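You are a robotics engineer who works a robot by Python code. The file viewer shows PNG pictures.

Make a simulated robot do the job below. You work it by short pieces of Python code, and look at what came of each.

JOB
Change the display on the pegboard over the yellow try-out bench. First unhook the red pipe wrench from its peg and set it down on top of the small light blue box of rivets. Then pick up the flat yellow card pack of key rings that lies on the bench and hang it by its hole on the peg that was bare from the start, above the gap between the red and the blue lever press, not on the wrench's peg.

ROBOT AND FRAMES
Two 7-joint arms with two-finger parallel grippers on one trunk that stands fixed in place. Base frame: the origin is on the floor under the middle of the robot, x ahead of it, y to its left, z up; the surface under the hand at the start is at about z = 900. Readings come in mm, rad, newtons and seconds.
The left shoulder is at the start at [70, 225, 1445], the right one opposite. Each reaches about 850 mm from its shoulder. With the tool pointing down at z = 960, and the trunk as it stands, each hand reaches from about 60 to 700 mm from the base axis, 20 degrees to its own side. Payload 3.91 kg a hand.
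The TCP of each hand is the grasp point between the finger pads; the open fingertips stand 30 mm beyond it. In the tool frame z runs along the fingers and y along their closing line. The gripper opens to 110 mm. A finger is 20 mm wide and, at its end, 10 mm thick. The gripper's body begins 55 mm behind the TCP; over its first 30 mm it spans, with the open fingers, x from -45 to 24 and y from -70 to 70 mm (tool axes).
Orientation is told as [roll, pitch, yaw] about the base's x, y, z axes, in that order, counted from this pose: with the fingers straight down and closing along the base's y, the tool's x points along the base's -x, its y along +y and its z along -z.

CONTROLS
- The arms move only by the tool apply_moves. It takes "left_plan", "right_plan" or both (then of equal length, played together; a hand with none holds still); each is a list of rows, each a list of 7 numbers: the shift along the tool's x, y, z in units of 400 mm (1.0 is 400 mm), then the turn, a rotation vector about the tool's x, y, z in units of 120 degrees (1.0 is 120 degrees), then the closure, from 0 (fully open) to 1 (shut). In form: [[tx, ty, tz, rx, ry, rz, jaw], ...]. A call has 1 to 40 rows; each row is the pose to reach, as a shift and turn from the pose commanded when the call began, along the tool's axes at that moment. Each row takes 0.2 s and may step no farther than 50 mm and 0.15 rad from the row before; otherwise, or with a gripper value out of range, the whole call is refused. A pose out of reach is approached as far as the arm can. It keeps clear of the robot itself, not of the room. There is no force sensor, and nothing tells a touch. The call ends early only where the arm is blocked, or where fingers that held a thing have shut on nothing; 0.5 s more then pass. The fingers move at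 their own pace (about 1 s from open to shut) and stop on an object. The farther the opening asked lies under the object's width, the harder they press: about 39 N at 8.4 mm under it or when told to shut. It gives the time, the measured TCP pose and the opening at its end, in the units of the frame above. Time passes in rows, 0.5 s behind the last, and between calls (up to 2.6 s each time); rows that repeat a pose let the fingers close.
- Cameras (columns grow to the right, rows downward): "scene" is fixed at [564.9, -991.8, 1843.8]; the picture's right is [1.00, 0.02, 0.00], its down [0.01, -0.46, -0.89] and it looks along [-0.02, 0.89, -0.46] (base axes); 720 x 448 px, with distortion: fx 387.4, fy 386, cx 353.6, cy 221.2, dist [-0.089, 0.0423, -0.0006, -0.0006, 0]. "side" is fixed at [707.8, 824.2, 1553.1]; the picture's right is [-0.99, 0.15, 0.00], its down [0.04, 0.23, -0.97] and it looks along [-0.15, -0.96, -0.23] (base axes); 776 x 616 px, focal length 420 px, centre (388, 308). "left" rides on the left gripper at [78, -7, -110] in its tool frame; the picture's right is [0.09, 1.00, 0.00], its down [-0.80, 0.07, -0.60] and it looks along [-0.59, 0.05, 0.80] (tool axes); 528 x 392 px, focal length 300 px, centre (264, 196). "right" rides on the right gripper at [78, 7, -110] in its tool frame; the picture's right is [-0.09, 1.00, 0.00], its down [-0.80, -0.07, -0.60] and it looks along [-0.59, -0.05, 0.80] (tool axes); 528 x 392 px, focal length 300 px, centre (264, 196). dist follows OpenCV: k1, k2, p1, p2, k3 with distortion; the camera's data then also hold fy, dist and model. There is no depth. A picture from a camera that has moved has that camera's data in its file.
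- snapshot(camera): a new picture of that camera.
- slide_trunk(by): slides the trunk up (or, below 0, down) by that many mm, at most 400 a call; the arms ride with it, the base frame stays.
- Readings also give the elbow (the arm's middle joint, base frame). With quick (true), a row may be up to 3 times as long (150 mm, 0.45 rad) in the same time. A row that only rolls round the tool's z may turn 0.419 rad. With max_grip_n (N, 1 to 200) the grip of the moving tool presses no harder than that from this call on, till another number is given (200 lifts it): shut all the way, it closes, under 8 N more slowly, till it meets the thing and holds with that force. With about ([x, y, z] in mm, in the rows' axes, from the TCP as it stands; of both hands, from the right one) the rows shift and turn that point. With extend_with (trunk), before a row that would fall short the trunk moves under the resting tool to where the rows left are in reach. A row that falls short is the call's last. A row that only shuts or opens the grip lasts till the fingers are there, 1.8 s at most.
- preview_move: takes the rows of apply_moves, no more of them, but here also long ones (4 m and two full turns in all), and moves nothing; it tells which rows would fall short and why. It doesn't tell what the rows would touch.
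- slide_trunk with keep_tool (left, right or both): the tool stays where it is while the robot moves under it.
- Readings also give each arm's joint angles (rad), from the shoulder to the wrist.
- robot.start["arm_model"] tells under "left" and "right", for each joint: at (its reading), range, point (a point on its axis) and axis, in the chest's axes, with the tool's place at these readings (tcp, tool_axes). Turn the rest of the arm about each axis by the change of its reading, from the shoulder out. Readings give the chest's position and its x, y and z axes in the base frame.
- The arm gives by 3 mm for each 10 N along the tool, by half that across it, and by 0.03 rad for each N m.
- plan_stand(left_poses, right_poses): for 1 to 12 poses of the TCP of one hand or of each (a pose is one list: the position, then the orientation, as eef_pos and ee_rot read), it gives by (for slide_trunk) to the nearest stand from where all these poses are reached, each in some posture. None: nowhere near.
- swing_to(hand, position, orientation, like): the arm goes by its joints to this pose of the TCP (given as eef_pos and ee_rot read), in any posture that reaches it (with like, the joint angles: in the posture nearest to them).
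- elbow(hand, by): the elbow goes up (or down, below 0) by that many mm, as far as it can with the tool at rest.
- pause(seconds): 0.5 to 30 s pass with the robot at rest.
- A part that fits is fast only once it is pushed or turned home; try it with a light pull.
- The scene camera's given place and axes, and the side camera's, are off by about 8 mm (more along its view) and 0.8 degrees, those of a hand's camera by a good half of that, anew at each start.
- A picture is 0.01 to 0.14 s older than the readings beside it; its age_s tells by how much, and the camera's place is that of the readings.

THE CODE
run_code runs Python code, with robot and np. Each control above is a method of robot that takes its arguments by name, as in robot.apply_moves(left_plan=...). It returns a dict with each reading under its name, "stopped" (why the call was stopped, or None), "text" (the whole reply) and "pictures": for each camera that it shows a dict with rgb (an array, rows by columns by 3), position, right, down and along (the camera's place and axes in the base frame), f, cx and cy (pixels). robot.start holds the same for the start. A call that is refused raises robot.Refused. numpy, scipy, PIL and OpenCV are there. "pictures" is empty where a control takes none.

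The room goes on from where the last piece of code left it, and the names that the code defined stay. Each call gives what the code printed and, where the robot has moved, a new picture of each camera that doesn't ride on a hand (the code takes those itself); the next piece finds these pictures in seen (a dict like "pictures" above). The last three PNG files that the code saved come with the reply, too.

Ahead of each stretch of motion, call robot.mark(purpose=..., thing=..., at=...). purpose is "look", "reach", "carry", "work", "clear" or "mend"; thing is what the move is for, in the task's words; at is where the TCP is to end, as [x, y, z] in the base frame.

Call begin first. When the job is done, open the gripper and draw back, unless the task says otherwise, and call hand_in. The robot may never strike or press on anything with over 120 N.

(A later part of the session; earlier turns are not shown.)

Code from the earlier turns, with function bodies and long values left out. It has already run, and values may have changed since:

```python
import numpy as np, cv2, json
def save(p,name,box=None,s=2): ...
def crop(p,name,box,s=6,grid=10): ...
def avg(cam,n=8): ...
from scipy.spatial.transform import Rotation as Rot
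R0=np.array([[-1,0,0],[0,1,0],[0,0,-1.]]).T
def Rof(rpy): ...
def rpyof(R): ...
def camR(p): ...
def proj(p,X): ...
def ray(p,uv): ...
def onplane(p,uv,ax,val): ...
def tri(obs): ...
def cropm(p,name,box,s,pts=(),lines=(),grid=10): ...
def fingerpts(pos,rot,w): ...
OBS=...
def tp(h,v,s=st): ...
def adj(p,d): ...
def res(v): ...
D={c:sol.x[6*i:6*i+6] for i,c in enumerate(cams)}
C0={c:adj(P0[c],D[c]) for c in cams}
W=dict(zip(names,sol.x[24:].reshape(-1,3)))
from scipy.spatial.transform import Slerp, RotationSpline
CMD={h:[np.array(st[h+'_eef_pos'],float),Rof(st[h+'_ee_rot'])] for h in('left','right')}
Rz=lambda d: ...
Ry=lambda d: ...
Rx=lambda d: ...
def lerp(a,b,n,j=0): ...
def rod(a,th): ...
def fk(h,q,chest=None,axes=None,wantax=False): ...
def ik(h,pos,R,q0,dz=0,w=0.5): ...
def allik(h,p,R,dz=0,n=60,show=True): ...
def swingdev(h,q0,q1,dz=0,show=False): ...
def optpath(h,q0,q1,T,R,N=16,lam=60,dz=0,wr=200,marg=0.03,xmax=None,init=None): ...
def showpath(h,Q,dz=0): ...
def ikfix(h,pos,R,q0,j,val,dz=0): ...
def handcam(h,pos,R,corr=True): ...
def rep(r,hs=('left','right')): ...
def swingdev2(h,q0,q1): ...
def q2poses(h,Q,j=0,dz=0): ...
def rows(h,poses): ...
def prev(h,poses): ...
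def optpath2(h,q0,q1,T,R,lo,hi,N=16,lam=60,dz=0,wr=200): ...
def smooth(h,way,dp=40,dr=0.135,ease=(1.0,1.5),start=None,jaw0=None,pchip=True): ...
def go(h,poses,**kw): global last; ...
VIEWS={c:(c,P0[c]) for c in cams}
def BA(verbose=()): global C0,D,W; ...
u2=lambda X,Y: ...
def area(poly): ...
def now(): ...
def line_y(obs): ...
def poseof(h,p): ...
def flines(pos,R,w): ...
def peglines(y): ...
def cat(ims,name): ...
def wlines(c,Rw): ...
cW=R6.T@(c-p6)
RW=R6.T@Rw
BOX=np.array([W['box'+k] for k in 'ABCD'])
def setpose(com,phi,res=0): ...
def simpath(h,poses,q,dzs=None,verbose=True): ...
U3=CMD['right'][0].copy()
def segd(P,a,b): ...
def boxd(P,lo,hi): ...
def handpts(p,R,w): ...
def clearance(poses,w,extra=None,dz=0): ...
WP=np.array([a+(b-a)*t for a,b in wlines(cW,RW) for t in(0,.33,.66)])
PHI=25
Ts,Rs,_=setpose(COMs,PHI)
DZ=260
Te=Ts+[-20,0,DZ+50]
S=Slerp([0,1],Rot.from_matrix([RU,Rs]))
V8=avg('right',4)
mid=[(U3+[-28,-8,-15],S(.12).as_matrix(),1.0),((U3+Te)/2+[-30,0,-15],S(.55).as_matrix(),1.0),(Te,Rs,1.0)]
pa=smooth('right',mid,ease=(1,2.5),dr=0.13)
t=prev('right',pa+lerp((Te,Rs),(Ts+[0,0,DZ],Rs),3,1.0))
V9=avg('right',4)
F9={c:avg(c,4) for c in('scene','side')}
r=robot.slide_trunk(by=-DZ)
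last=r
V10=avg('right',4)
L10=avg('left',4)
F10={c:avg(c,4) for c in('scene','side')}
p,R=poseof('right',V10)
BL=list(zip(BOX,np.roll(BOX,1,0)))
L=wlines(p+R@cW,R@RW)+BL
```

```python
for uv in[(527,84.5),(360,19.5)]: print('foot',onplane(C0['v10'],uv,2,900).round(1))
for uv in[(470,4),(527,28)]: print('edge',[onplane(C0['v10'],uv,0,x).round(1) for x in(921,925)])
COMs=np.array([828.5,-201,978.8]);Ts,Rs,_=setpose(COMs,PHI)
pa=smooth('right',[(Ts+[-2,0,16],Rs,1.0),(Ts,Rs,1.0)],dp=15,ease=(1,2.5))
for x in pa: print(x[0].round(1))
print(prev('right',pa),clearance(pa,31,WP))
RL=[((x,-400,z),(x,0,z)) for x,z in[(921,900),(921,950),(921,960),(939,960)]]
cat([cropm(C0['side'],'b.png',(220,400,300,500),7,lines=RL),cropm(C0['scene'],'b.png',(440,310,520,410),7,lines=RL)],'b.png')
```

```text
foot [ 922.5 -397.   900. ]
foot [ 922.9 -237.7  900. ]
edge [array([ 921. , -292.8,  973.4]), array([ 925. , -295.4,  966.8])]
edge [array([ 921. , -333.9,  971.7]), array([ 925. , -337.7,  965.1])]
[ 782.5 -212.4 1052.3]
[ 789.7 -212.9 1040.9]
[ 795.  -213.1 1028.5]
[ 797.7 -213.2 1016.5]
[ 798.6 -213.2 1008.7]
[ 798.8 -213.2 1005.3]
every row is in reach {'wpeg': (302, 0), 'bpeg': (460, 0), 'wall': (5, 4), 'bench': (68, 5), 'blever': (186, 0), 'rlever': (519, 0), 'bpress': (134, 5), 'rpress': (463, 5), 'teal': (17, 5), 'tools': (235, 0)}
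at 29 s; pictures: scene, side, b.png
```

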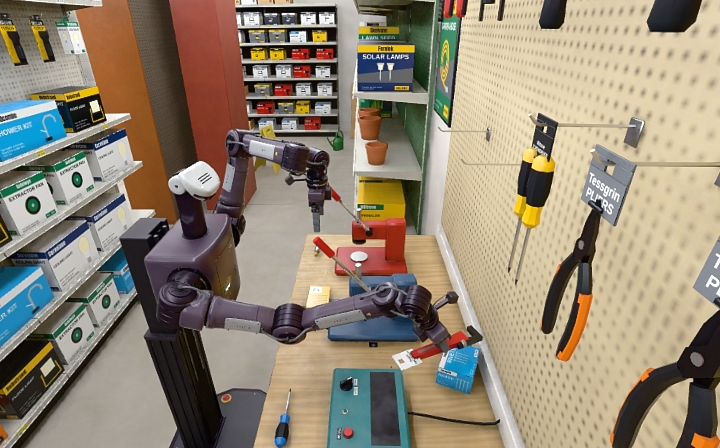

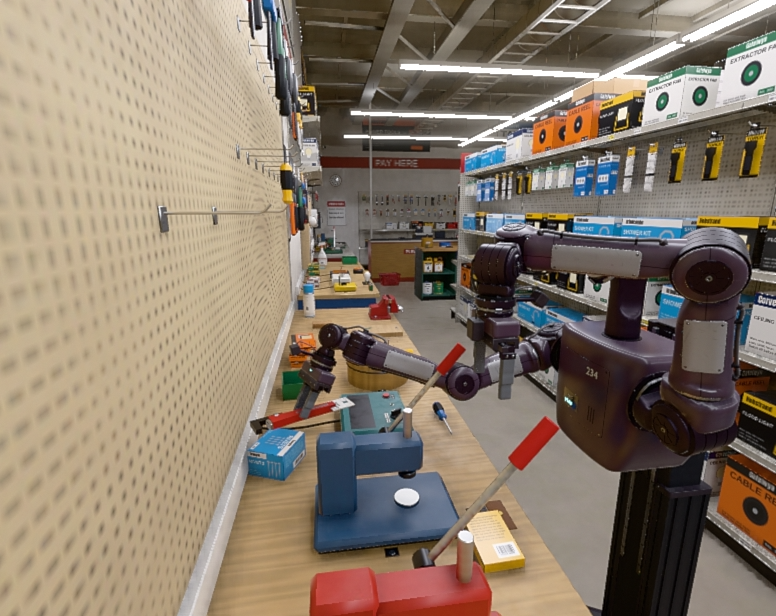

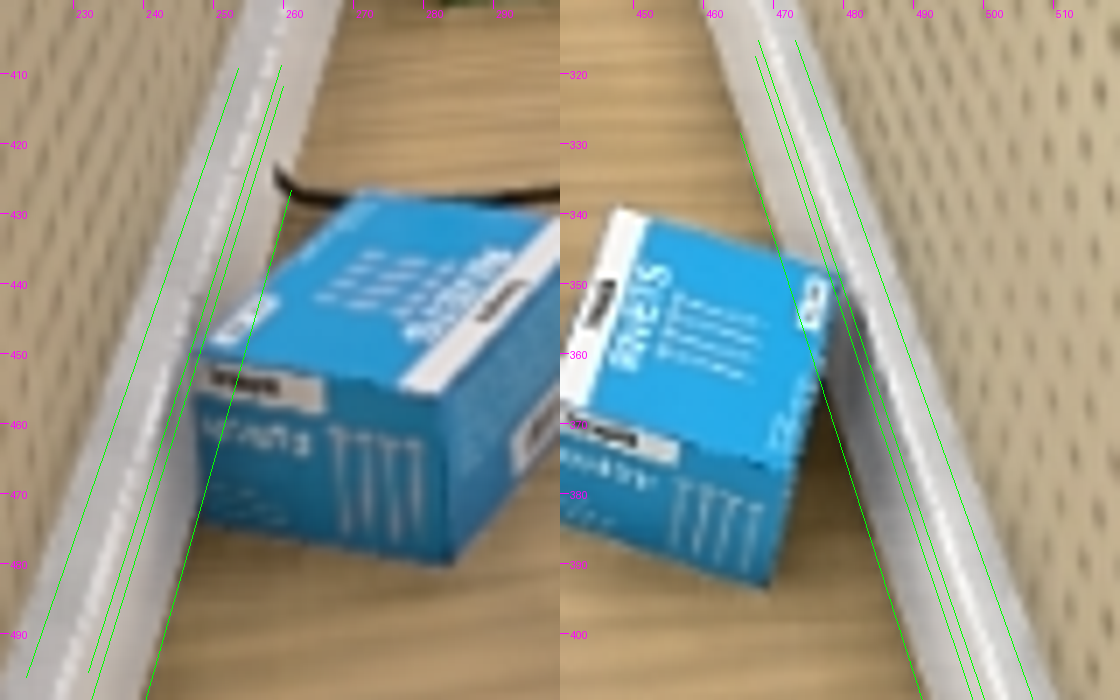

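```python
COMs=np.array([822.5,-204.5,978.8]);PHI=35;Ts,Rs,_=setpose(COMs,PHI)
Sx=Slerp([0,1],Rot.from_matrix([CMD['right'][1],Rs]))
pa=smooth('right',[(Ts+[-1.5,0.5,15],Sx(.92).as_matrix(),1.0),(Ts,Rs,1.0)],dp=15,ease=(1,2.5))
t=prev('right',pa);print(Ts,t,clearance(pa,31,WP));assert 'every row' in t
robot.mark(purpose='carry',thing='red pipe wrench',at=[float(x) for x in Ts])
r=go('right',pa)
V11=avg('right',4);F11={c:avg(c,4) for c in('scene','side')}
p,R=poseof('right',V11);print('COM',p+R@cW,'axis',(R@RW).round(3))
BOX=np.array([W['box'+k] for k in 'ABCD']);BL=list(zip(BOX,np.roll(BOX,1,0)))
cat([cropm(adj(F11['side'],D['side']),'b.png',(230,400,350,490),6),cropm(adj(F11['scene'],D['scene']),'b.png',(380,315,500,405),6)],'b.png')
cat([cropm(adj(V,D['right']),'a.png',(130,0,430,260),2.3) for V in (V10,V11)],'a.png')
```

```text
[ 795.391 -221.651 1005.324] every row is in reach {'wpeg': (303, 0), 'bpeg': (461, 0), 'wall': (16, 5), 'bench': (68, 5), 'blever': (188, 0), 'rlever': (521, 0), 'bpress': (139, 5), 'rpress': (447, 5), 'teal': (17, 5), 'tools': (232, 0)}
t 30.3 stopped None
right [794.1, -221.9, 1008.3] [   0.    28.5 -144.9] 31.4 [1.293, -0.058, 0.361, 0.545, 0.251, -1.422, 2.152] elbow [363.8, -214.6, 1118.8]
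chest [5.6, 0.4, 1185.1]
err [-1.3 -0.2  3. ] [ 0.001 -0.002 -0.001]
COM [ 818.475 -204.218  982.271] axis [[ 0.003  0.571 -0.821]
 [-0.002 -0.821 -0.571]
 [-1.     0.003 -0.002]]
at 30 s; pictures: scene, side, b.png, a.png
```

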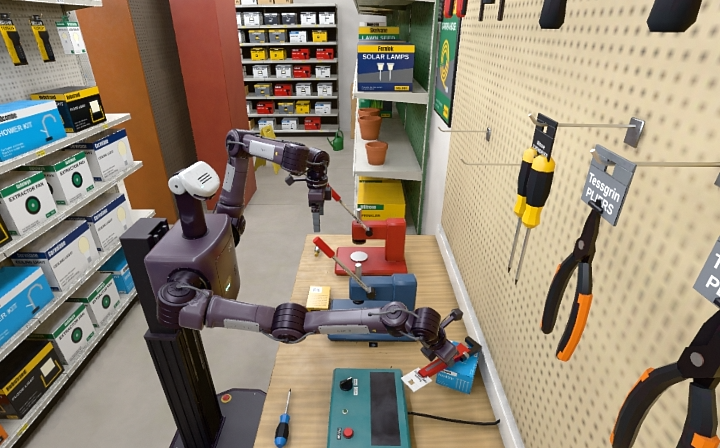

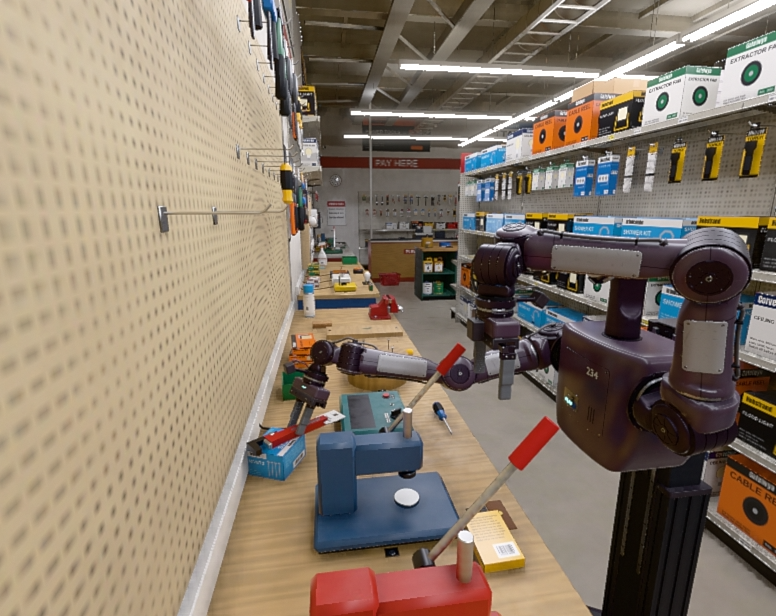

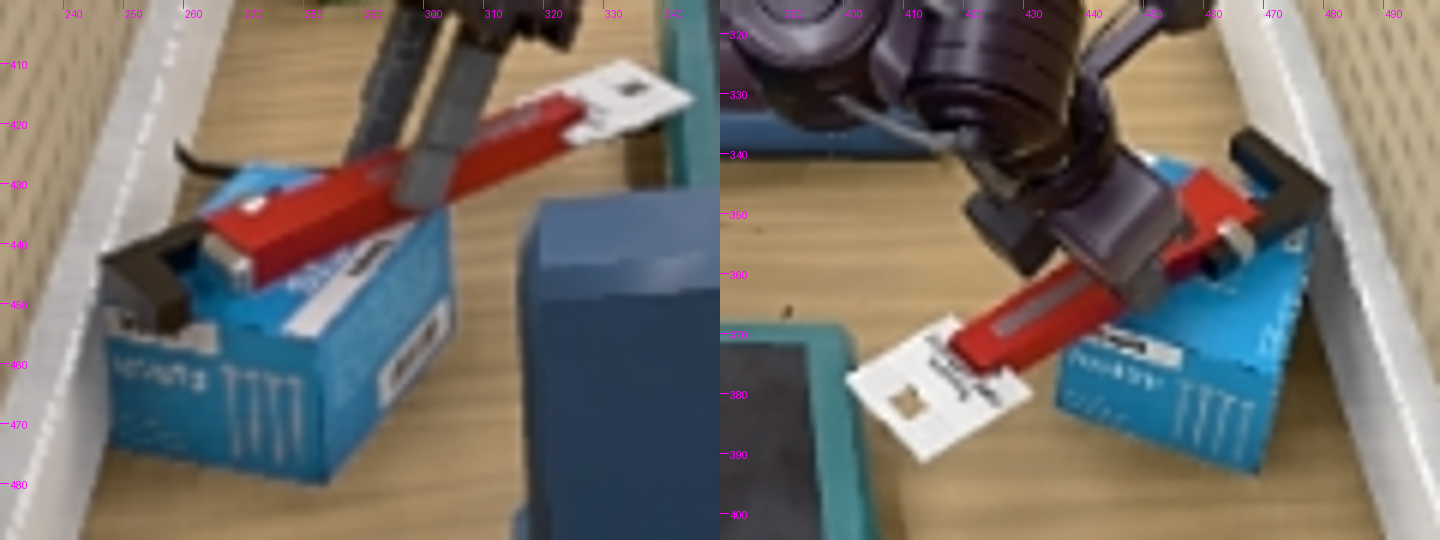

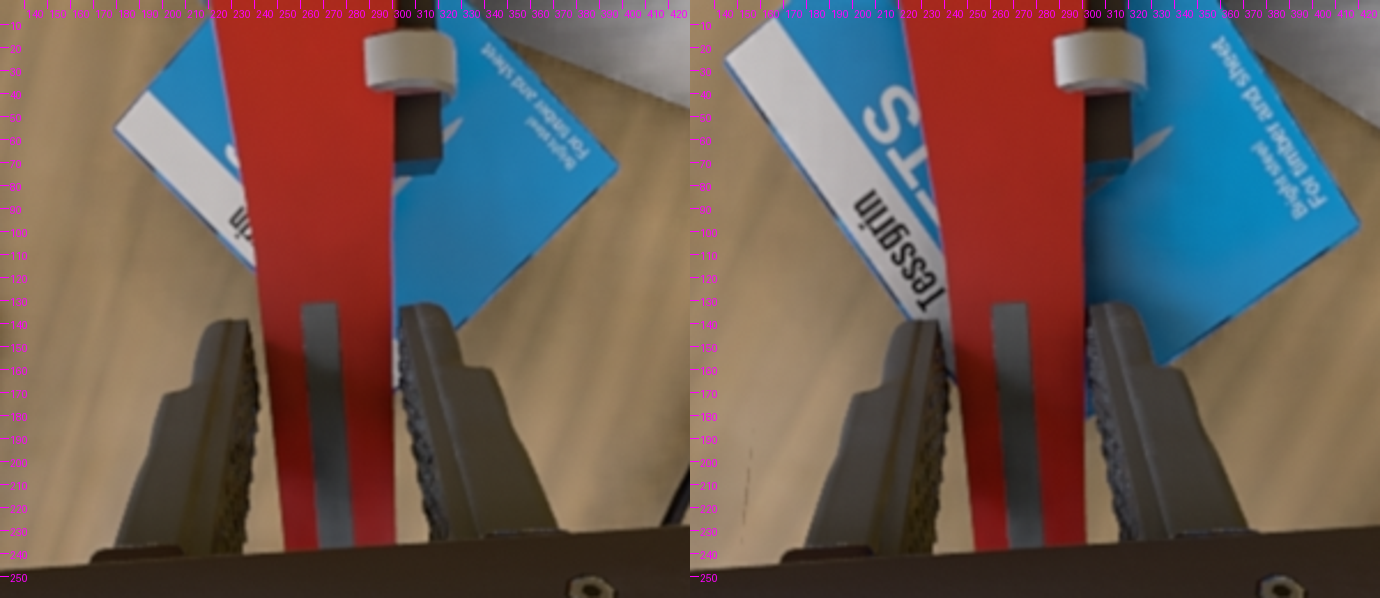

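```python
qL=np.array(last['left_joint angles']);print(qL,CMD['left'][0])
for yaw in(90,-90):
    Rp=Rz(yaw)@R0;Tp=np.array([401,153,932.])
    pa=lerp(CMD['left'],(Tp+[0,0,70],Rp),6)+[(Tp,Rp,0)]
    print('yaw',yaw,'tool x',Rp[:,0],prev('left',pa));print(clearance(pa,100))
    qq=simpath('left',pa,qL,-260)
    Rh=Ry(-65)@R0@(Rz(180) if yaw>0 else np.eye(3));Th=np.array([720,148,1495-260.])
    pb=lerp((Tp,Rp),(Tp+[0,0,100],Rp),2)+lerp((Tp+[0,0,100],Rp),(Th,Rh),8)
    print(prev('left',pa+pb));simpath('left',pb,qq[-1],-260)
Rr=Rz(30)@Ry(-52)@R0@Rz(180);Tr=np.array([690,-275,1100.])
pr=lerp(CMD['right'],(Tr,Rr),5,.5);print(prev('right',pr),clearance(pr,60),clearance([(Tr+[0,0,z],Rr) for z in range(0,261,20)],60));_=simpath('right',pr,last['right_joint angles'],-260)
```

```text
[ 2.944  0.216 -2.389  1.6   -1.471  1.274  2.403] [ 418.5  135.6 1269.8]
yaw 90 tool x [-0. -1.  0.] left hand would fall short: row 2, 3, 4, 5, 6, 7 (row 2: joint 5, 7 at its end (1 is at the shoulder); short by 25.0 mm and 0.14 rad; another posture of the arm reaches the last pose; with extend_with the robot looks for a place from which the rows are in reach)
{'wpeg': (436, 0), 'bpeg': (342, 0), 'wall': (458, 3), 'bench': (1, 6), 'blever': (68, 0), 'rlever': (129, 0), 'bpress': (15, 6), 'rpress': (121, 6), 'teal': (280, 6), 'tools': (617, 0)}
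0 [ 416.  138. 1225.] [ 2.85  0.37 -2.26  1.75 -1.41  1.1   2.86] err 0.0 elbow [ 165.  320. 1453.] J5 [ 353.  105. 1450.]
1 [ 413.  141. 1181.] [ 2.73  0.4  -2.24  1.74 -1.47  1.05  3.  ] err 27.3 elbow [ 195.  326. 1438.] J5 [ 380.  109. 1421.]
2 [ 410.  144. 1136.] [ 2.66  0.26 -2.41  1.64 -1.47  1.18  3.  ] err 72.1 elbow [ 218.  289. 1438.] J5 [ 430.  104. 1384.]
3 [ 407.  147. 1091.] [ 2.55  0.12 -2.57  1.51 -1.47  1.32  3.  ] err 112.8 elbow [ 251.  250. 1423.] J5 [ 478.  102. 1336.]
4 [ 404.  150. 1047.] [ 2.37  0.19 -2.57  1.43 -1.47  1.29  3.  ] err 155.1 elbow [ 288.  272. 1386.] J5 [ 518.  134. 1287.]
5 [ 401.  153. 1002.] [ 2.17  0.26 -2.57  1.29 -1.47  1.3   3.  ] err 195.1 elbow [ 321.  291. 1335.] J5 [ 557.  175. 1224.]
6 [401. 153. 932.] [ 1.91  0.2  -2.57  1.09 -1.47  1.28  3.  ] err 198.5 elbow [ 355.  275. 1266.] J5 [ 586.  176. 1131.]
left hand would fall short: row 2, 3, 4, 5, 6, 7, 8, 9, 10, 11, 12, 13, 14, 15, 16, 17 (row 2: joint 5, 7 at its end (1 is at the shoulder); short by 25.0 mm and 0.14 rad; another posture of the arm reaches the last pose; with extend_with the robot looks for a place from which the rows are in reach)
0 [401. 153. 982.] [ 2.1   0.25 -2.57  1.24 -1.47  1.29  3.  ] err 196.6 elbow [ 332.  288. 1317.] J5 [ 567.  176. 1198.]
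1 [ 401.  153. 1032.] [ 2.28  0.27 -2.57  1.36 -1.47  1.31  3.  ] err 192.3 elbow [ 303.  295. 1361.] J5 [ 541.  172. 1261.]
2 [ 441.  152. 1057.] [ 2.23  0.31 -2.57  1.18 -1.47  1.38  3.  ] err 201.6 elbow [ 308.  305. 1349.] J5 [ 568.  209. 1280.]
3 [ 481.  152. 1083.] [ 2.17  0.31 -2.57  0.98 -1.47  1.49  3.  ] err 212.2 elbow [ 318.  306. 1334.] J5 [ 593.  243. 1293.]
4 [ 521.  151. 1108.] [ 2.08  0.29 -2.57  0.74 -1.47  1.61  3.  ] err 223.8 elbow [ 331.  300. 1312.] J5 [ 615.  271. 1301.]
5 [ 560.  150. 1134.] [ 1.94  0.23 -2.57  0.41 -1.47  1.75  3.  ] err 235.8 elbow [ 350.  283. 1276.] J5 [ 635.  293. 1301.]
6 [ 600.  150. 1159.] [ 1.78  0.15 -2.57  0.03 -1.47  1.89  3.  ] err 246.8 elbow [ 365.  259. 1230.] J5 [ 639.  307. 1297.]
7 [ 640.  149. 1184.] [ 1.87  0.    0.25  0.03 -0.45 -1.59  3.  ] err 161.2 elbow [ 351.  230. 1292.] J5 [ 626.  228. 1367.]
8 [ 680.  149. 1210.] [ 0.89 -0.09 -0.09  1.71  0.04 -1.59  3.  ] err 0.0 elbow [ 314.  196. 1012.] J5 [ 476.  172. 1246.]
9 [ 720.  148. 1235.] [ 0.99 -0.03 -0.26  1.56  0.39 -1.41  3.  ] err 0.0 elbow [ 331.  212. 1037.] J5 [ 501.  139. 1255.]
yaw -90 tool x [-0.  1.  0.] every row is in reach
{'wpeg': (436, 0), 'bpeg': (342, 0), 'wall': (459, 3), 'bench': (1, 6), 'blever': (67, 0), 'rlever': (117, 3), 'bpress': (15, 6), 'rpress': (120, 6), 'teal': (332, 6), 'tools': (627, 0)}
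0 [ 416.  138. 1225.] [ 2.89  0.35 -2.32  1.76 -1.32  1.14  2.37] err 0.0 elbow [ 154.  313. 1459.] J5 [ 351.  107. 1448.]
1 [ 413.  141. 1181.] [ 2.85  0.43 -2.31  1.9  -1.2   1.03  2.27] err 0.0 elbow [ 164.  337. 1447.] J5 [ 347.  121. 1411.]
2 [ 410.  144. 1136.] [ 2.8   0.48 -2.33  2.01 -1.09  0.91  2.12] err 0.0 elbow [ 174.  350. 1437.] J5 [ 347.  132. 1373.]
3 [ 407.  147. 1091.] [ 2.75  0.5  -2.37  2.09 -1.    0.8   1.93] err 0.0 elbow [ 187.  356. 1428.] J5 [ 348.  140. 1335.]
4 [ 404.  150. 1047.] [ 2.68  0.5  -2.43  2.15 -0.91  0.68  1.73] err 0.0 elbow [ 203.  357. 1420.] J5 [ 352.  147. 1296.]
5 [ 401.  153. 1002.] [ 2.61  0.48 -2.49  2.19 -0.83  0.56  1.5 ] err 0.0 elbow [ 222.  352. 1410.] J5 [ 356.  152. 1257.]
6 [401. 153. 932.] [ 2.42  0.44 -2.54  2.17 -0.75  0.36  1.51] err 0.0 elbow [ 265.  341. 1381.] J5 [ 369.  153. 1193.]
every row is in reach
0 [401. 153. 982.] [ 2.55  0.47 -2.5   2.19 -0.81  0.5   1.5 ] err 0.0 elbow [ 234.  350. 1403.] J5 [ 360.  152. 1239.]
1 [ 401.  153. 1032.] [ 2.68  0.49 -2.46  2.18 -0.86  0.64  1.48] err 0.0 elbow [ 205.  355. 1419.] J5 [ 351.  151. 1283.]
2 [ 441.  152. 1057.] [ 2.69  0.57 -2.47  2.11 -0.85  0.59  1.59] err 0.0 elbow [ 196.  377. 1411.] J5 [ 365.  172. 1304.]
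3 [ 481.  152. 1083.] [ 2.69  0.63 -2.45  2.05 -0.82  0.51  1.71] err 0.0 elbow [ 192.  392. 1403.] J5 [ 377.  190. 1320.]
4 [ 521.  151. 1108.] [ 2.67  0.67 -2.43  1.99 -0.79  0.41  1.85] err 0.0 elbow [ 193.  400. 1395.] J5 [ 388.  201. 1331.]
5 [ 560.  150. 1134.] [ 2.65  0.68 -2.4   1.93 -0.75  0.29  1.99] err 0.0 elbow [ 198.  402. 1390.] J5 [ 400.  207. 1340.]
6 [ 600.  150. 1159.] [ 2.6   0.66 -2.37  1.86 -0.72  0.16  2.15] err 0.0 elbow [ 208.  397. 1388.] J5 [ 415.  205. 1346.]
7 [ 640.  149. 1184.] [ 2.55  0.61 -2.33  1.78 -0.71  0.03  2.31] err 0.0 elbow [ 222.  386. 1388.] J5 [ 433.  196. 1351.]
8 [ 680.  149. 1210.] [ 2.49  0.54 -2.3   1.66 -0.71 -0.1   2.48] err 0.0 elbow [ 241.  366. 1388.] J5 [ 455.  180. 1355.]
9 [ 720.  148. 1235.] [ 2.42  0.44 -2.27  1.51 -0.74 -0.21  2.65] err 0.0 elbow [ 263.  338. 1385.] J5 [ 482.  157. 1360.]
every row is in reach {'wpeg': (327, 3), 'bpeg': (496, 0), 'wall': (121, 0), 'bench': (93, 0), 'blever': (201, 1), 'rlever': (541, 0), 'bpress': (140, 0), 'rpress': (492, 0), 'teal': (85, 1), 'tools': (229, 4)} {'wpeg': (173, 13), 'bpeg': (430, 13), 'wall': (203, 13), 'bench': (173, 0), 'blever': (216, 0), 'rlever': (574, 0), 'bpress': (217, 0), 'rpress': (550, 0), 'teal': (112, 0), 'tools': (121, 13)}
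0 [ 774. -232. 1024.] [ 1.16 -0.11  0.39  0.85  0.28 -1.52  2.11] err 0.0 elbow [ 351. -201. 1081.] J5 [ 619. -255. 1166.]
1 [ 753. -243. 1043.] [ 1.07 -0.15  0.42  1.08  0.29 -1.59  2.07] err 0.0 elbow [ 340. -189. 1057.] J5 [ 591. -265. 1171.]
2 [ 732. -254. 1062.] [ 1.01 -0.19  0.47  1.26  0.29 -1.64  2.04] err 0.0 elbow [ 331. -178. 1043.] J5 [ 564. -275. 1176.]
3 [ 711. -264. 1081.] [ 0.98 -0.23  0.52  1.41  0.29 -1.68  2.01] err 0.0 elbow [ 324. -165. 1035.] J5 [ 538. -285. 1182.]
4 [ 690. -275. 1100.] [ 0.97 -0.28  0.58  1.54  0.29 -1.72  1.97] err 0.0 elbow [ 319. -153. 1033.] J5 [ 513. -294. 1189.]
at 30 s; pictures: scene, side
```

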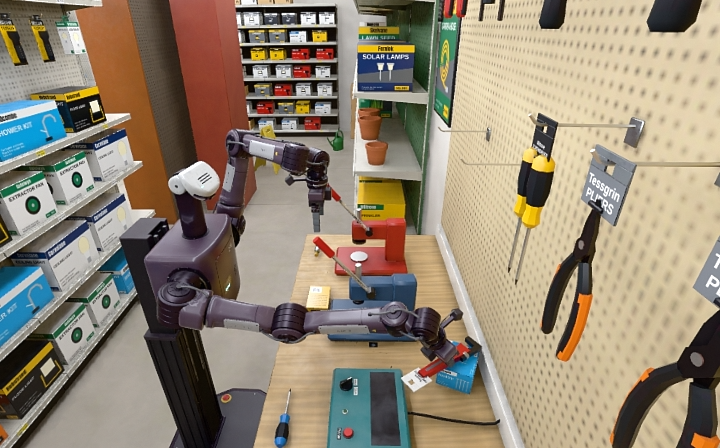

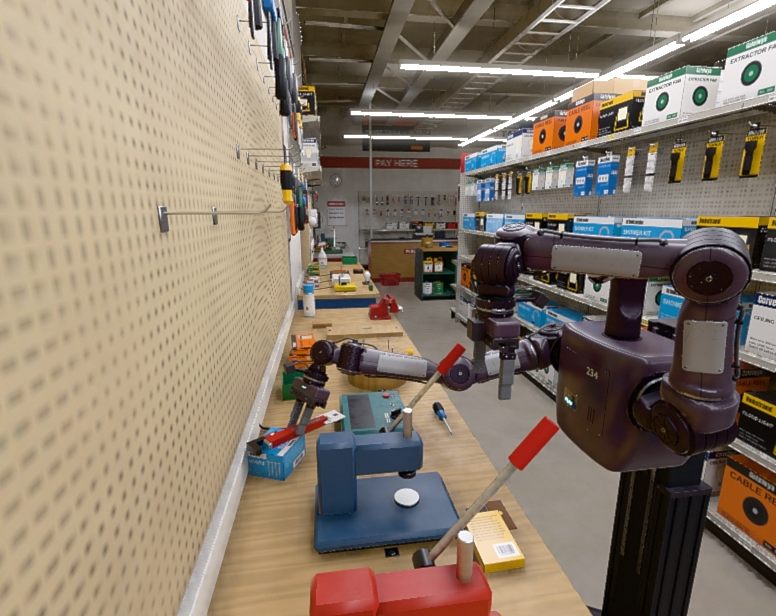

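```python
Td=CMD['right'][0]+[1.5,0,-2.5]
robot.mark(purpose='carry',thing='red pipe wrench',at=[float(x) for x in Td])
r=go('right',[(Td,Rs,1.0)])
Rr=Rz(33)@Ry(-45)@R0@Rz(180);Tr=np.array([710,-262,1095.])
pa=[(Td,Rs,0.4)]+smooth('right',[(Td+[-14,-9,32],Rs,0.4),(Tr,Rr,0.0)],dp=32,jaw0=0.4)
t=prev('right',pa);print(len(pa),t);assert 'every row' in t
robot.mark(purpose='clear',thing='red pipe wrench',at=[float(x) for x in Tr])
r=go('right',pa);rep(r)
V12=avg('right',4);F12={c:avg(c,4) for c in('scene','side')}
cat([cropm(adj(F12['side'],D['side']),'b.png',(230,400,350,490),6),cropm(adj(F12['scene'],D['scene']),'b.png',(380,315,500,405),6)],'b.png')
crop(V12,'a.png',(0,0,528,260),2,20)
```

```text
t 30.8 stopped None
right [794.2, -221.9, 1008.2] [   0.2   28.8 -144.7] 31.4 [1.299, -0.054, 0.365, 0.531, 0.246, -1.412, 2.152] elbow [362.5, -215.8, 1120.9]
chest [4.8, -0.5, 1184.7]
err [-2.7 -0.2  5.4] [ 0.001 -0.007 -0.   ]
time_s: 30.8
left_eef_pos: [416.9, 136.0, 1270.1]
left_ee_rot: [0.001, 0.001, 0.0]
left_gripper_width: 110.2
left_joint angles: [2.941, 0.215, -2.391, 1.597, -1.471, 1.274, 2.403]
left_elbow: [144.2, 275.3, 1472.3]
right_eef_pos: [794.2, -221.9, 1008.2]
right_ee_rot: [0.004, 0.502, -2.526]
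right_gripper_width: 31.4
right_joint angles: [1.299, -0.054, 0.365, 0.531, 0.246, -1.412, 2.152]
right_elbow: [362.5, -215.8, 1120.9]
right joints allow a turn about the tool's z of: [1.047, -5.934]
trunk travel left (down, up): [-680.0, 260.0]
chest position: [4.8, -0.5, 1184.7]
chest axes: [[1.0, -0.0001, -0.0039], [0.0001, 1.0, 0.0002], [0.0039, -0.0002, 1.0]]
7 every row is in reach
t 33.7 stopped None
right [706.8, -263.7, 1096.6] [   0.1   45.  -146.8] 110.2 [1.018, -0.187, 0.461, 1.375, 0.368, -1.749, 1.963] elbow [330.9, -177.7, 1044.4]
chest [5.0, -0.6, 1184.7]
err [-3.2 -1.7  1.6] [-0.001 -0.001  0.002]
t 33.7 stopped None
left [417.8, 135.6, 1269.7] [0.1 0.1 0. ] 110.2 [2.941, 0.213, -2.391, 1.595, -1.471, 1.274, 2.403] elbow [144.8, 277.1, 1471.3]
right [706.8, -263.7, 1096.6] [   0.1   45.  -146.8] 110.2 [1.018, -0.187, 0.461, 1.375, 0.368, -1.749, 1.963] elbow [330.9, -177.7, 1044.4]
chest [5.0, -0.6, 1184.7]
at 34 s; pictures: scene, side, b.png, a.png
```

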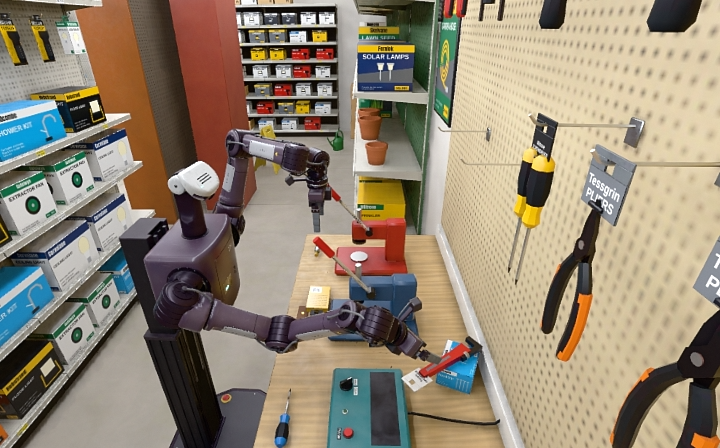

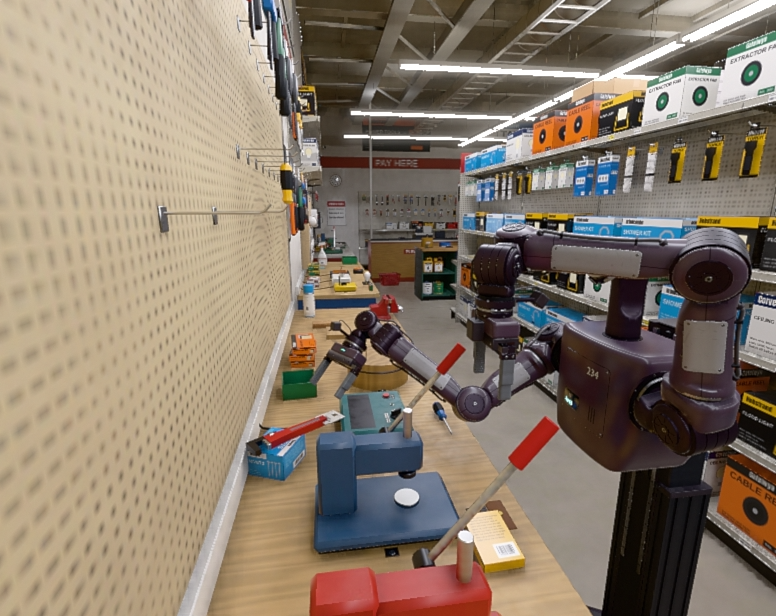

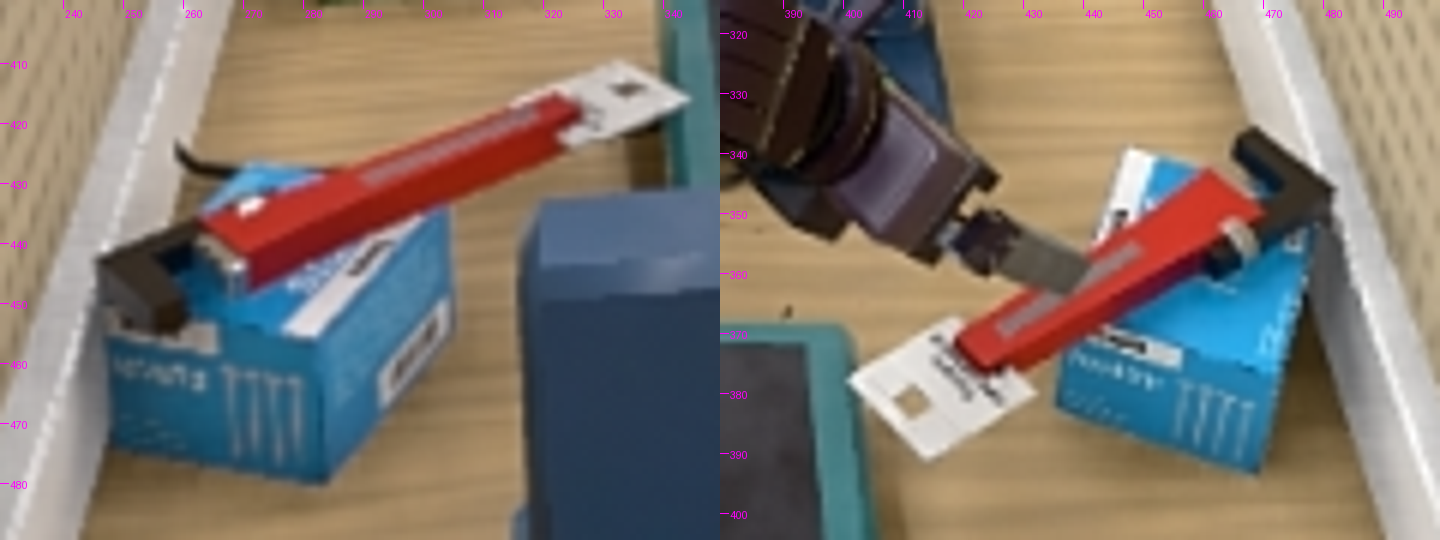

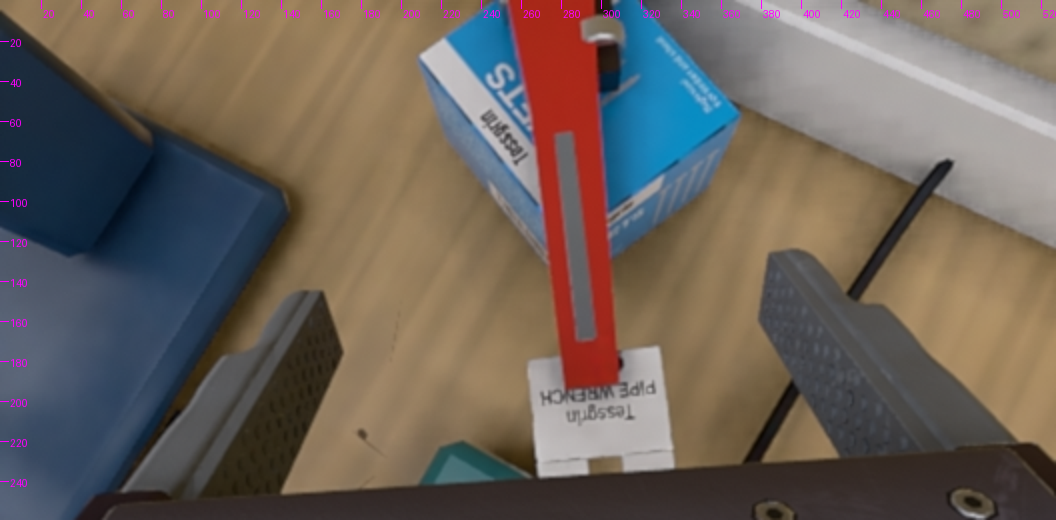

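```python
Rp=Rz(-90)@R0;Tp=np.array([401,153,934.])
pa=smooth('left',[(Tp+[0,0,80],Rp,0.0)],dp=40,dr=0.14)
t=prev('left',pa+[(Tp,Rp,0)]);print(len(pa),t,clearance(pa,110));assert 'every row' in t
robot.mark(purpose='reach',thing='yellow card pack of key rings',at=[float(x) for x in Tp])
r=go('left',pa);rep(r)
L13=avg('left',4);F13={c:avg(c,4) for c in('scene','side')};S13=r
cropm(adj(L13,D['left']),'a.png',(120,0,410,260),4.5,pts=[W[k] for k in W if k.startswith('pk')])
```

```text
13 every row is in reach {'wpeg': (424, 0), 'bpeg': (330, 0), 'wall': (458, 8), 'bench': (83, 12), 'blever': (66, 0), 'rlever': (112, 9), 'bpress': (56, 12), 'rpress': (142, 12), 'teal': (349, 12), 'tools': (613, 0)}
t 37.2 stopped None
left [400.5, 153.2, 1014.1] [  0.2   0.1 -89.9] 110.2 [2.419, 0.642, -2.21, 2.161, -1.145, 0.492, 1.412] elbow [244.4, 391.6, 1364.7]
chest [5.6, 0.2, 1185.7]
err [-0.5  0.2  0.1] [ 0.002 -0.003  0.002]
t 37.2 stopped None
left [400.5, 153.2, 1014.1] [  0.2   0.1 -89.9] 110.2 [2.419, 0.642, -2.21, 2.161, -1.145, 0.492, 1.412] elbow [244.4, 391.6, 1364.7]
right [707.6, -263.2, 1096.2] [   0.2   45.  -146.8] 110.2 [1.018, -0.188, 0.461, 1.374, 0.368, -1.747, 1.963] elbow [330.9, -177.7, 1044.4]
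chest [5.6, 0.2, 1185.7]
at 37 s; pictures: scene, side, a.png
```

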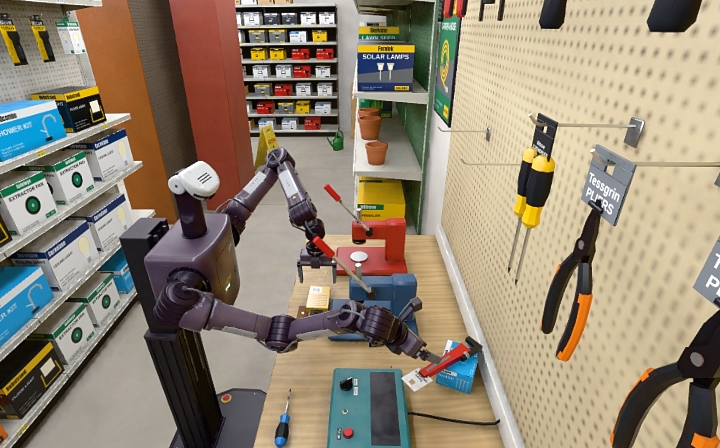

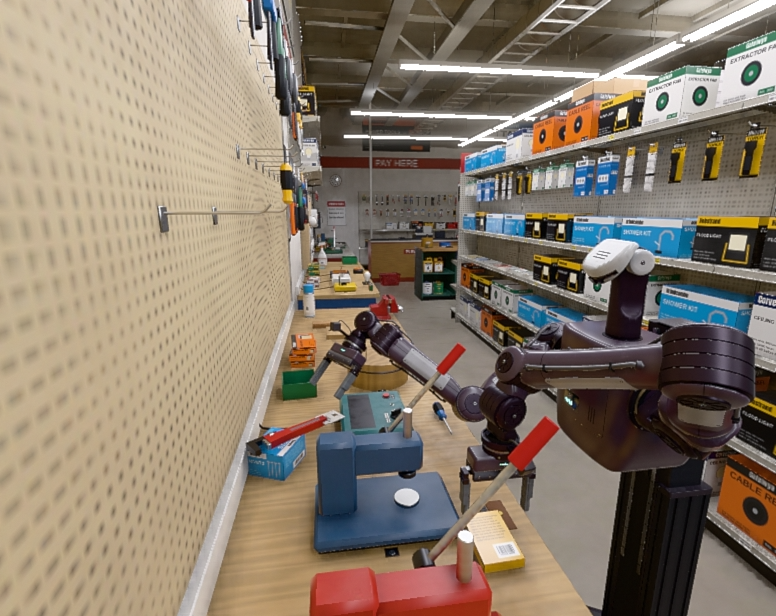

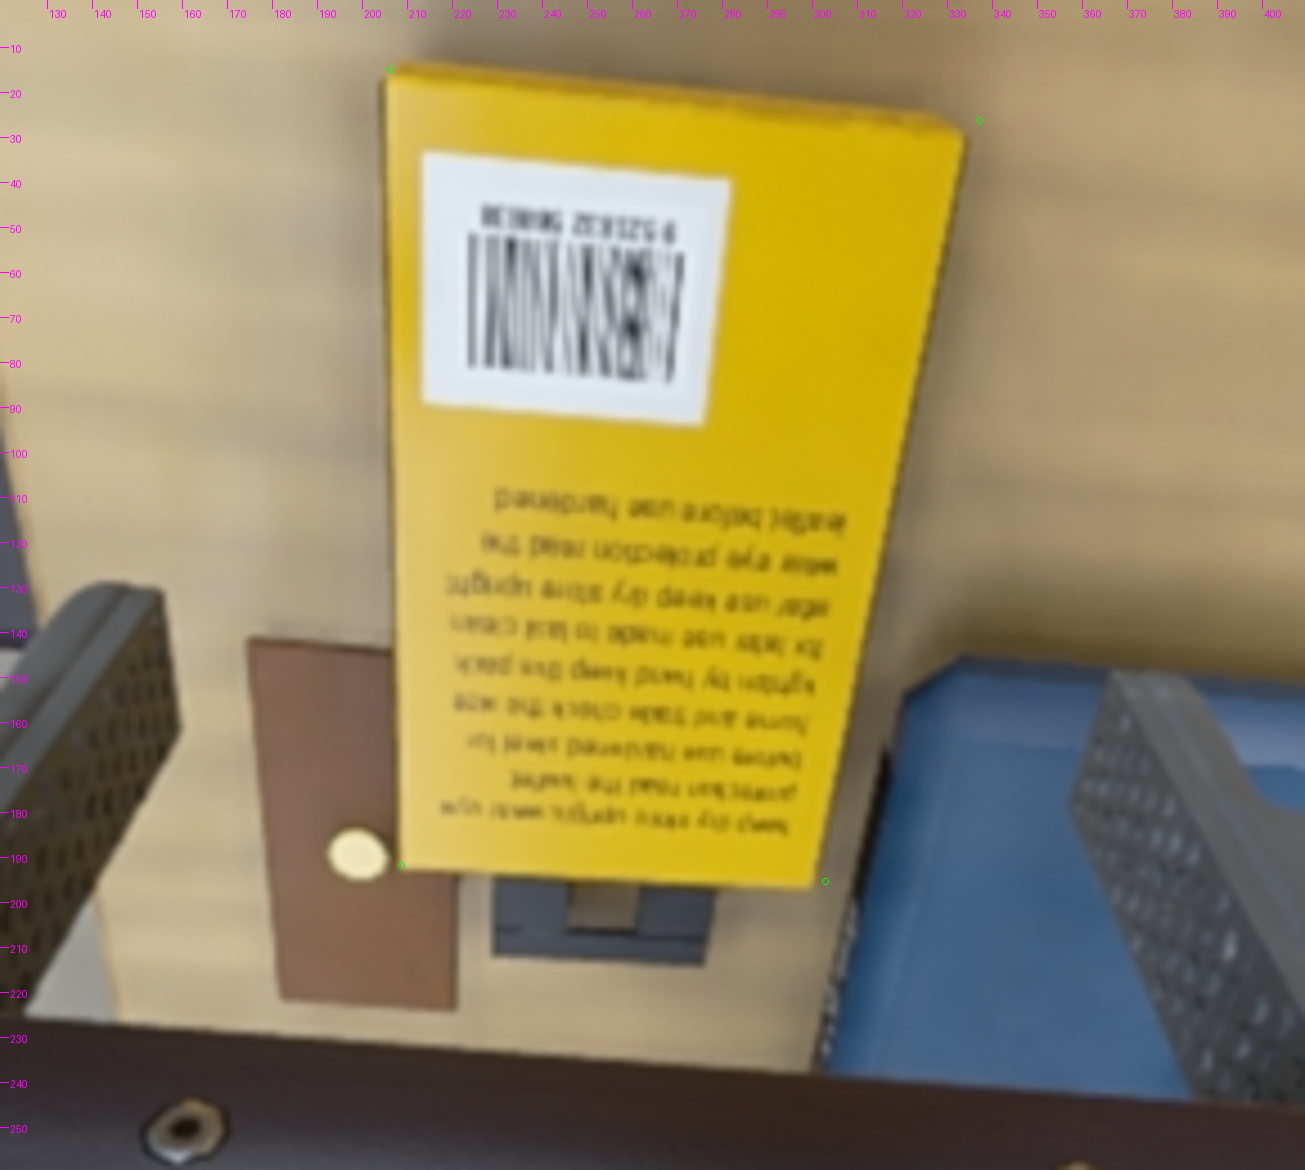

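```python
VIEWS['l13']=('left',L13)
u13=lambda X,Y:(120+X/4.5-.5,Y/4.5-.5);u10=lambda X,Y:(190+X/9-.5,Y/9-.5)
usc=lambda X,Y:(285+X/12-.5,270+Y/12-.5);usd=lambda X,Y:(440+X/8-.5,480+Y/8-.5)
for n,xy in {'pk-+':(385,76),'pk++':(966,135),'pk+-':(812,888),'pk--':(399,869)}.items(): OBS[n]['l13']=u13(*xy)
OBS['pk+-']['l10']=u10(318,522);OBS['pk++']['l10']=u10(1118,600);OBS['pk-+']['l10']=u10(1226,34)
OBS['tab-']=dict(l13=u13(492,955),l10=u10(141,47),scene=usc(298,547));OBS['tab+']=dict(l13=u13(705,966),l10=u10(148,376),scene=usc(455,549))
OBS['hole-']=dict(l13=u13(566,931),l10=u10(195,169));OBS['hole+']=dict(l13=u13(638,934),l10=u10(195,271))
OBS['lab--']=dict(l13=u13(422,402),l10=u10(925,40),side=usd(585,492));OBS['lab-+']=dict(l13=u13(422,150),l10=u10(1162,65),side=usd(641,598))
OBS['lab++']=dict(l13=u13(732,179),l10=u10(1107,390),side=usd(470,625));OBS['lab+-']=dict(l13=u13(705,427),l10=u10(887,367),side=usd(420,515))
OBS['lea-+']=dict(l13=u13(247,637),scene=usc(168,432),side=usd(620,388));OBS['lea--']=dict(l13=u13(280,999),scene=usc(127,633),side=usd(482,160));OBS['lea+-']=dict(l13=u13(457,1011),scene=usc(262,633))
BA(('pk','tab','hole','lab','lea','bare','w_','speck'))
c=C0['l13']
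print('press corner',onplane(c,u13(965,655),2,915),onplane(c,u13(905,695),2,915),onplane(c,u13(1300,680),2,903))
for n in('pk-+','pk++','pk+-','pk--'): print(n,onplane(c,OBS[n]['l13'],2,921).round(1))
print('hole low',[onplane(C0['l10'],u10(*p),2,912).round(1) for p in[(195,169),(195,271),(290,176),(290,281)]])
```

```text
scene [-4.686  7.177 -5.729  0.002  0.006 -0.002]
side [ 1.021 -2.044  6.988 -0.004  0.006  0.001]
left [ 2.217  2.282 -6.619  0.001  0.008  0.01 ]
right [-4.554  2.098  4.247  0.006  0.003 -0.002]
pk-+ [361.2 210.5 924.5] [('scene', 0.3, -0.4), ('side', 0.1, -0.1), ('l10', -0.4, -0.3), ('l13', 0.1, -0.1)]
pk++ [439.4 210.4 921. ] [('scene', 0.2, -0.1), ('side', -0.1, -0.1), ('left', 0.2, 0.5), ('l10', -0.1, -0.2), ('l13', -0.1, -0.1)]
pk+- [439.8  80.9 920.2] [('scene', -0.2, 0.1), ('left', 0.0, 0.2), ('right', 0.1, -0.0), ('l10', -0.1, -0.1), ('l13', 0.1, -0.0)]
pk-- [360.4  79.9 923.1] [('scene', 0.2, -0.1), ('side', -0.3, 0.1), ('l13', -0.1, 0.0)]
bare_tip [ 785.9  148.3 1559.7] [('scene', -0.3, -0.1), ('side', -0.1, -0.4), ('v1', 0.2, -0.3)]
bare_bend [ 797.8  148.1 1548.2] [('scene', -1.0, -0.3), ('side', -0.3, 0.1)]
bare_root [ 936.9  148.7 1547.3] [('scene', 0.5, 0.2), ('side', 0.3, 0.0), ('v1', -0.3, 0.0)]
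w_tip [ 785.8 -150.3 1559.6] [('scene', 0.1, 0.1), ('side', 0.1, -0.3), ('v1', 0.1, -0.2)]
w_bend [ 798.8 -150.4 1547.4] [('scene', -0.2, -0.2), ('side', -0.2, 0.2)]
speck [ 653.1 -167.   899.3] [('scene', -0.2, 0.2), ('left', 0.5, 0.2), ('right', 0.0, -0.1), ('l10', -0.3, 0.1)]
w_root [ 936.9 -150.1 1546.7] [('v1', -0.2, -0.1), ('side', 0.2, -0.2)]
tab- [378.   52.9 913.8] [('l13', 0.1, -0.2), ('l10', -0.3, -0.2), ('scene', 0.3, -0.9)]
tab+ [422.6  52.6 911.8] [('l13', 0.2, -0.2), ('l10', -0.3, -0.1), ('scene', -0.3, -0.4)]
hole- [392.9  61.3 914.9] [('l13', 0.1, 0.0), ('l10', 0.0, -0.1)]
hole+ [407.4  60.7 913.2] [('l13', -0.2, -0.1), ('l10', -0.1, 0.3)]
lab-- [365.7 168.3 923.9] [('l13', 0.2, 0.0), ('l10', 0.2, -0.4), ('side', -0.2, -0.1)]
lab-+ [366.1 202.4 925.4] [('l13', 0.1, -0.0), ('l10', -0.1, 0.0), ('side', 0.5, -0.0)]
lab++ [408.4 202.6 924. ] [('l13', 0.3, 0.0), ('l10', -0.0, -0.5), ('side', 0.3, -0.0)]
lab+- [408.5 168.5 923.6] [('l13', 0.0, -0.1), ('l10', 0.1, -0.3), ('side', -0.6, -0.2)]
lea-+ [329.6 114.6 901.6] [('l13', -0.1, 0.2), ('scene', 0.3, -0.2), ('side', 0.0, 0.4)]
lea-- [329.4  24.2 901.1] [('l13', -0.0, 0.1), ('scene', -0.0, -0.1), ('side', -0.0, 0.3)]
lea+- [369.3  24.7 901.1] [('l13', -0.0, 0.0), ('scene', 0.0, 0.0)]
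[('scene', 0.3, -0.3), ('scene', -1.0, 0.1), ('scene', -0.0, 0.0), ('scene', -0.0, 0.4), ('side', -1.6, 0.8), ('side', -0.1, -0.1), ('side', 0.1, -0.3), ('side', -0.8, 0.0), ('left', 2.3, 0.2), ('left', -2.2, 0.7), ('right', 1.8, -0.7), ('right', 2.1, 1.8), ('right', 0.1, -0.8), ('right', -1.1, 1.9), ('left', 2.5, 1.8), ('left', -2.8, 1.1), ('scene', 0.4, -0.1), ('scene', 0.1, -0.1)]
press corner [459.256 130.337 915.   ] [450.387 121.504 915.   ] [526.496 125.444 903.   ]
pk-+ [360.6 210.  921. ]
pk++ [439.5 210.4 921. ]
pk+- [439.6  81.5 921. ]
pk-- [360.2  78.3 921. ]
hole low [array([393.4,  60.8, 912. ]), array([407.2,  60.6, 912. ]), array([393. ,  75.3, 912. ]), array([407.2,  75.4, 912. ])]
at 37 s; pictures: none, as the robot has not moved
```

```python
Tp=np.array([400.5,153,933.8])
pa=smooth('left',[(Tp,Rp,0.08)],dp=25,jaw0=0.03,ease=(1,2))+[(Tp,Rp,1.0)]
t=prev('left',pa);print(len(pa),t,clearance(pa,105));assert 'every row' in t
robot.mark(purpose='reach',thing='yellow card pack of key rings',at=[float(x) for x in Tp])
r=go('left',pa)
L14=avg('left',4);F14={c:avg(c,4) for c in('scene','side')};S14=r
print(poseof('left',L14))
cropm(adj(L14,D['left']),'a.png',(100,0,430,260),3.5,pts=[W[k] for k in W if k.startswith(('pk','lab'))])
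crop(F14['side'],'b.png',(430,460,570,590),6)
```

```text
6 every row is in reach {'wpeg': (557, 0), 'bpeg': (477, 0), 'wall': (467, 0), 'bench': (3, 5), 'blever': (114, 0), 'rlever': (123, 0), 'bpress': (15, 2), 'rpress': (122, 5), 'teal': (332, 4), 'tools': (688, 0)}
t 39.6 stopped None
left [400.7, 154.9, 934.5] [ -0.2   0.1 -90. ] 80.0 [2.175, 0.648, -2.211, 2.145, -1.114, 0.262, 1.405] elbow [282.6, 394.0, 1317.2]
chest [4.7, -0.9, 1183.3]
err [0.2 1.9 0.7] [ 0.001  0.003 -0.   ]
(array([399.813, 153.183, 936.244]), array([[ 0.001,  1.   , -0.002],
       [ 1.   , -0.001,  0.003],
       [ 0.003, -0.002, -1.   ]]))
at 40 s; pictures: scene, side, a.png, b.png
```

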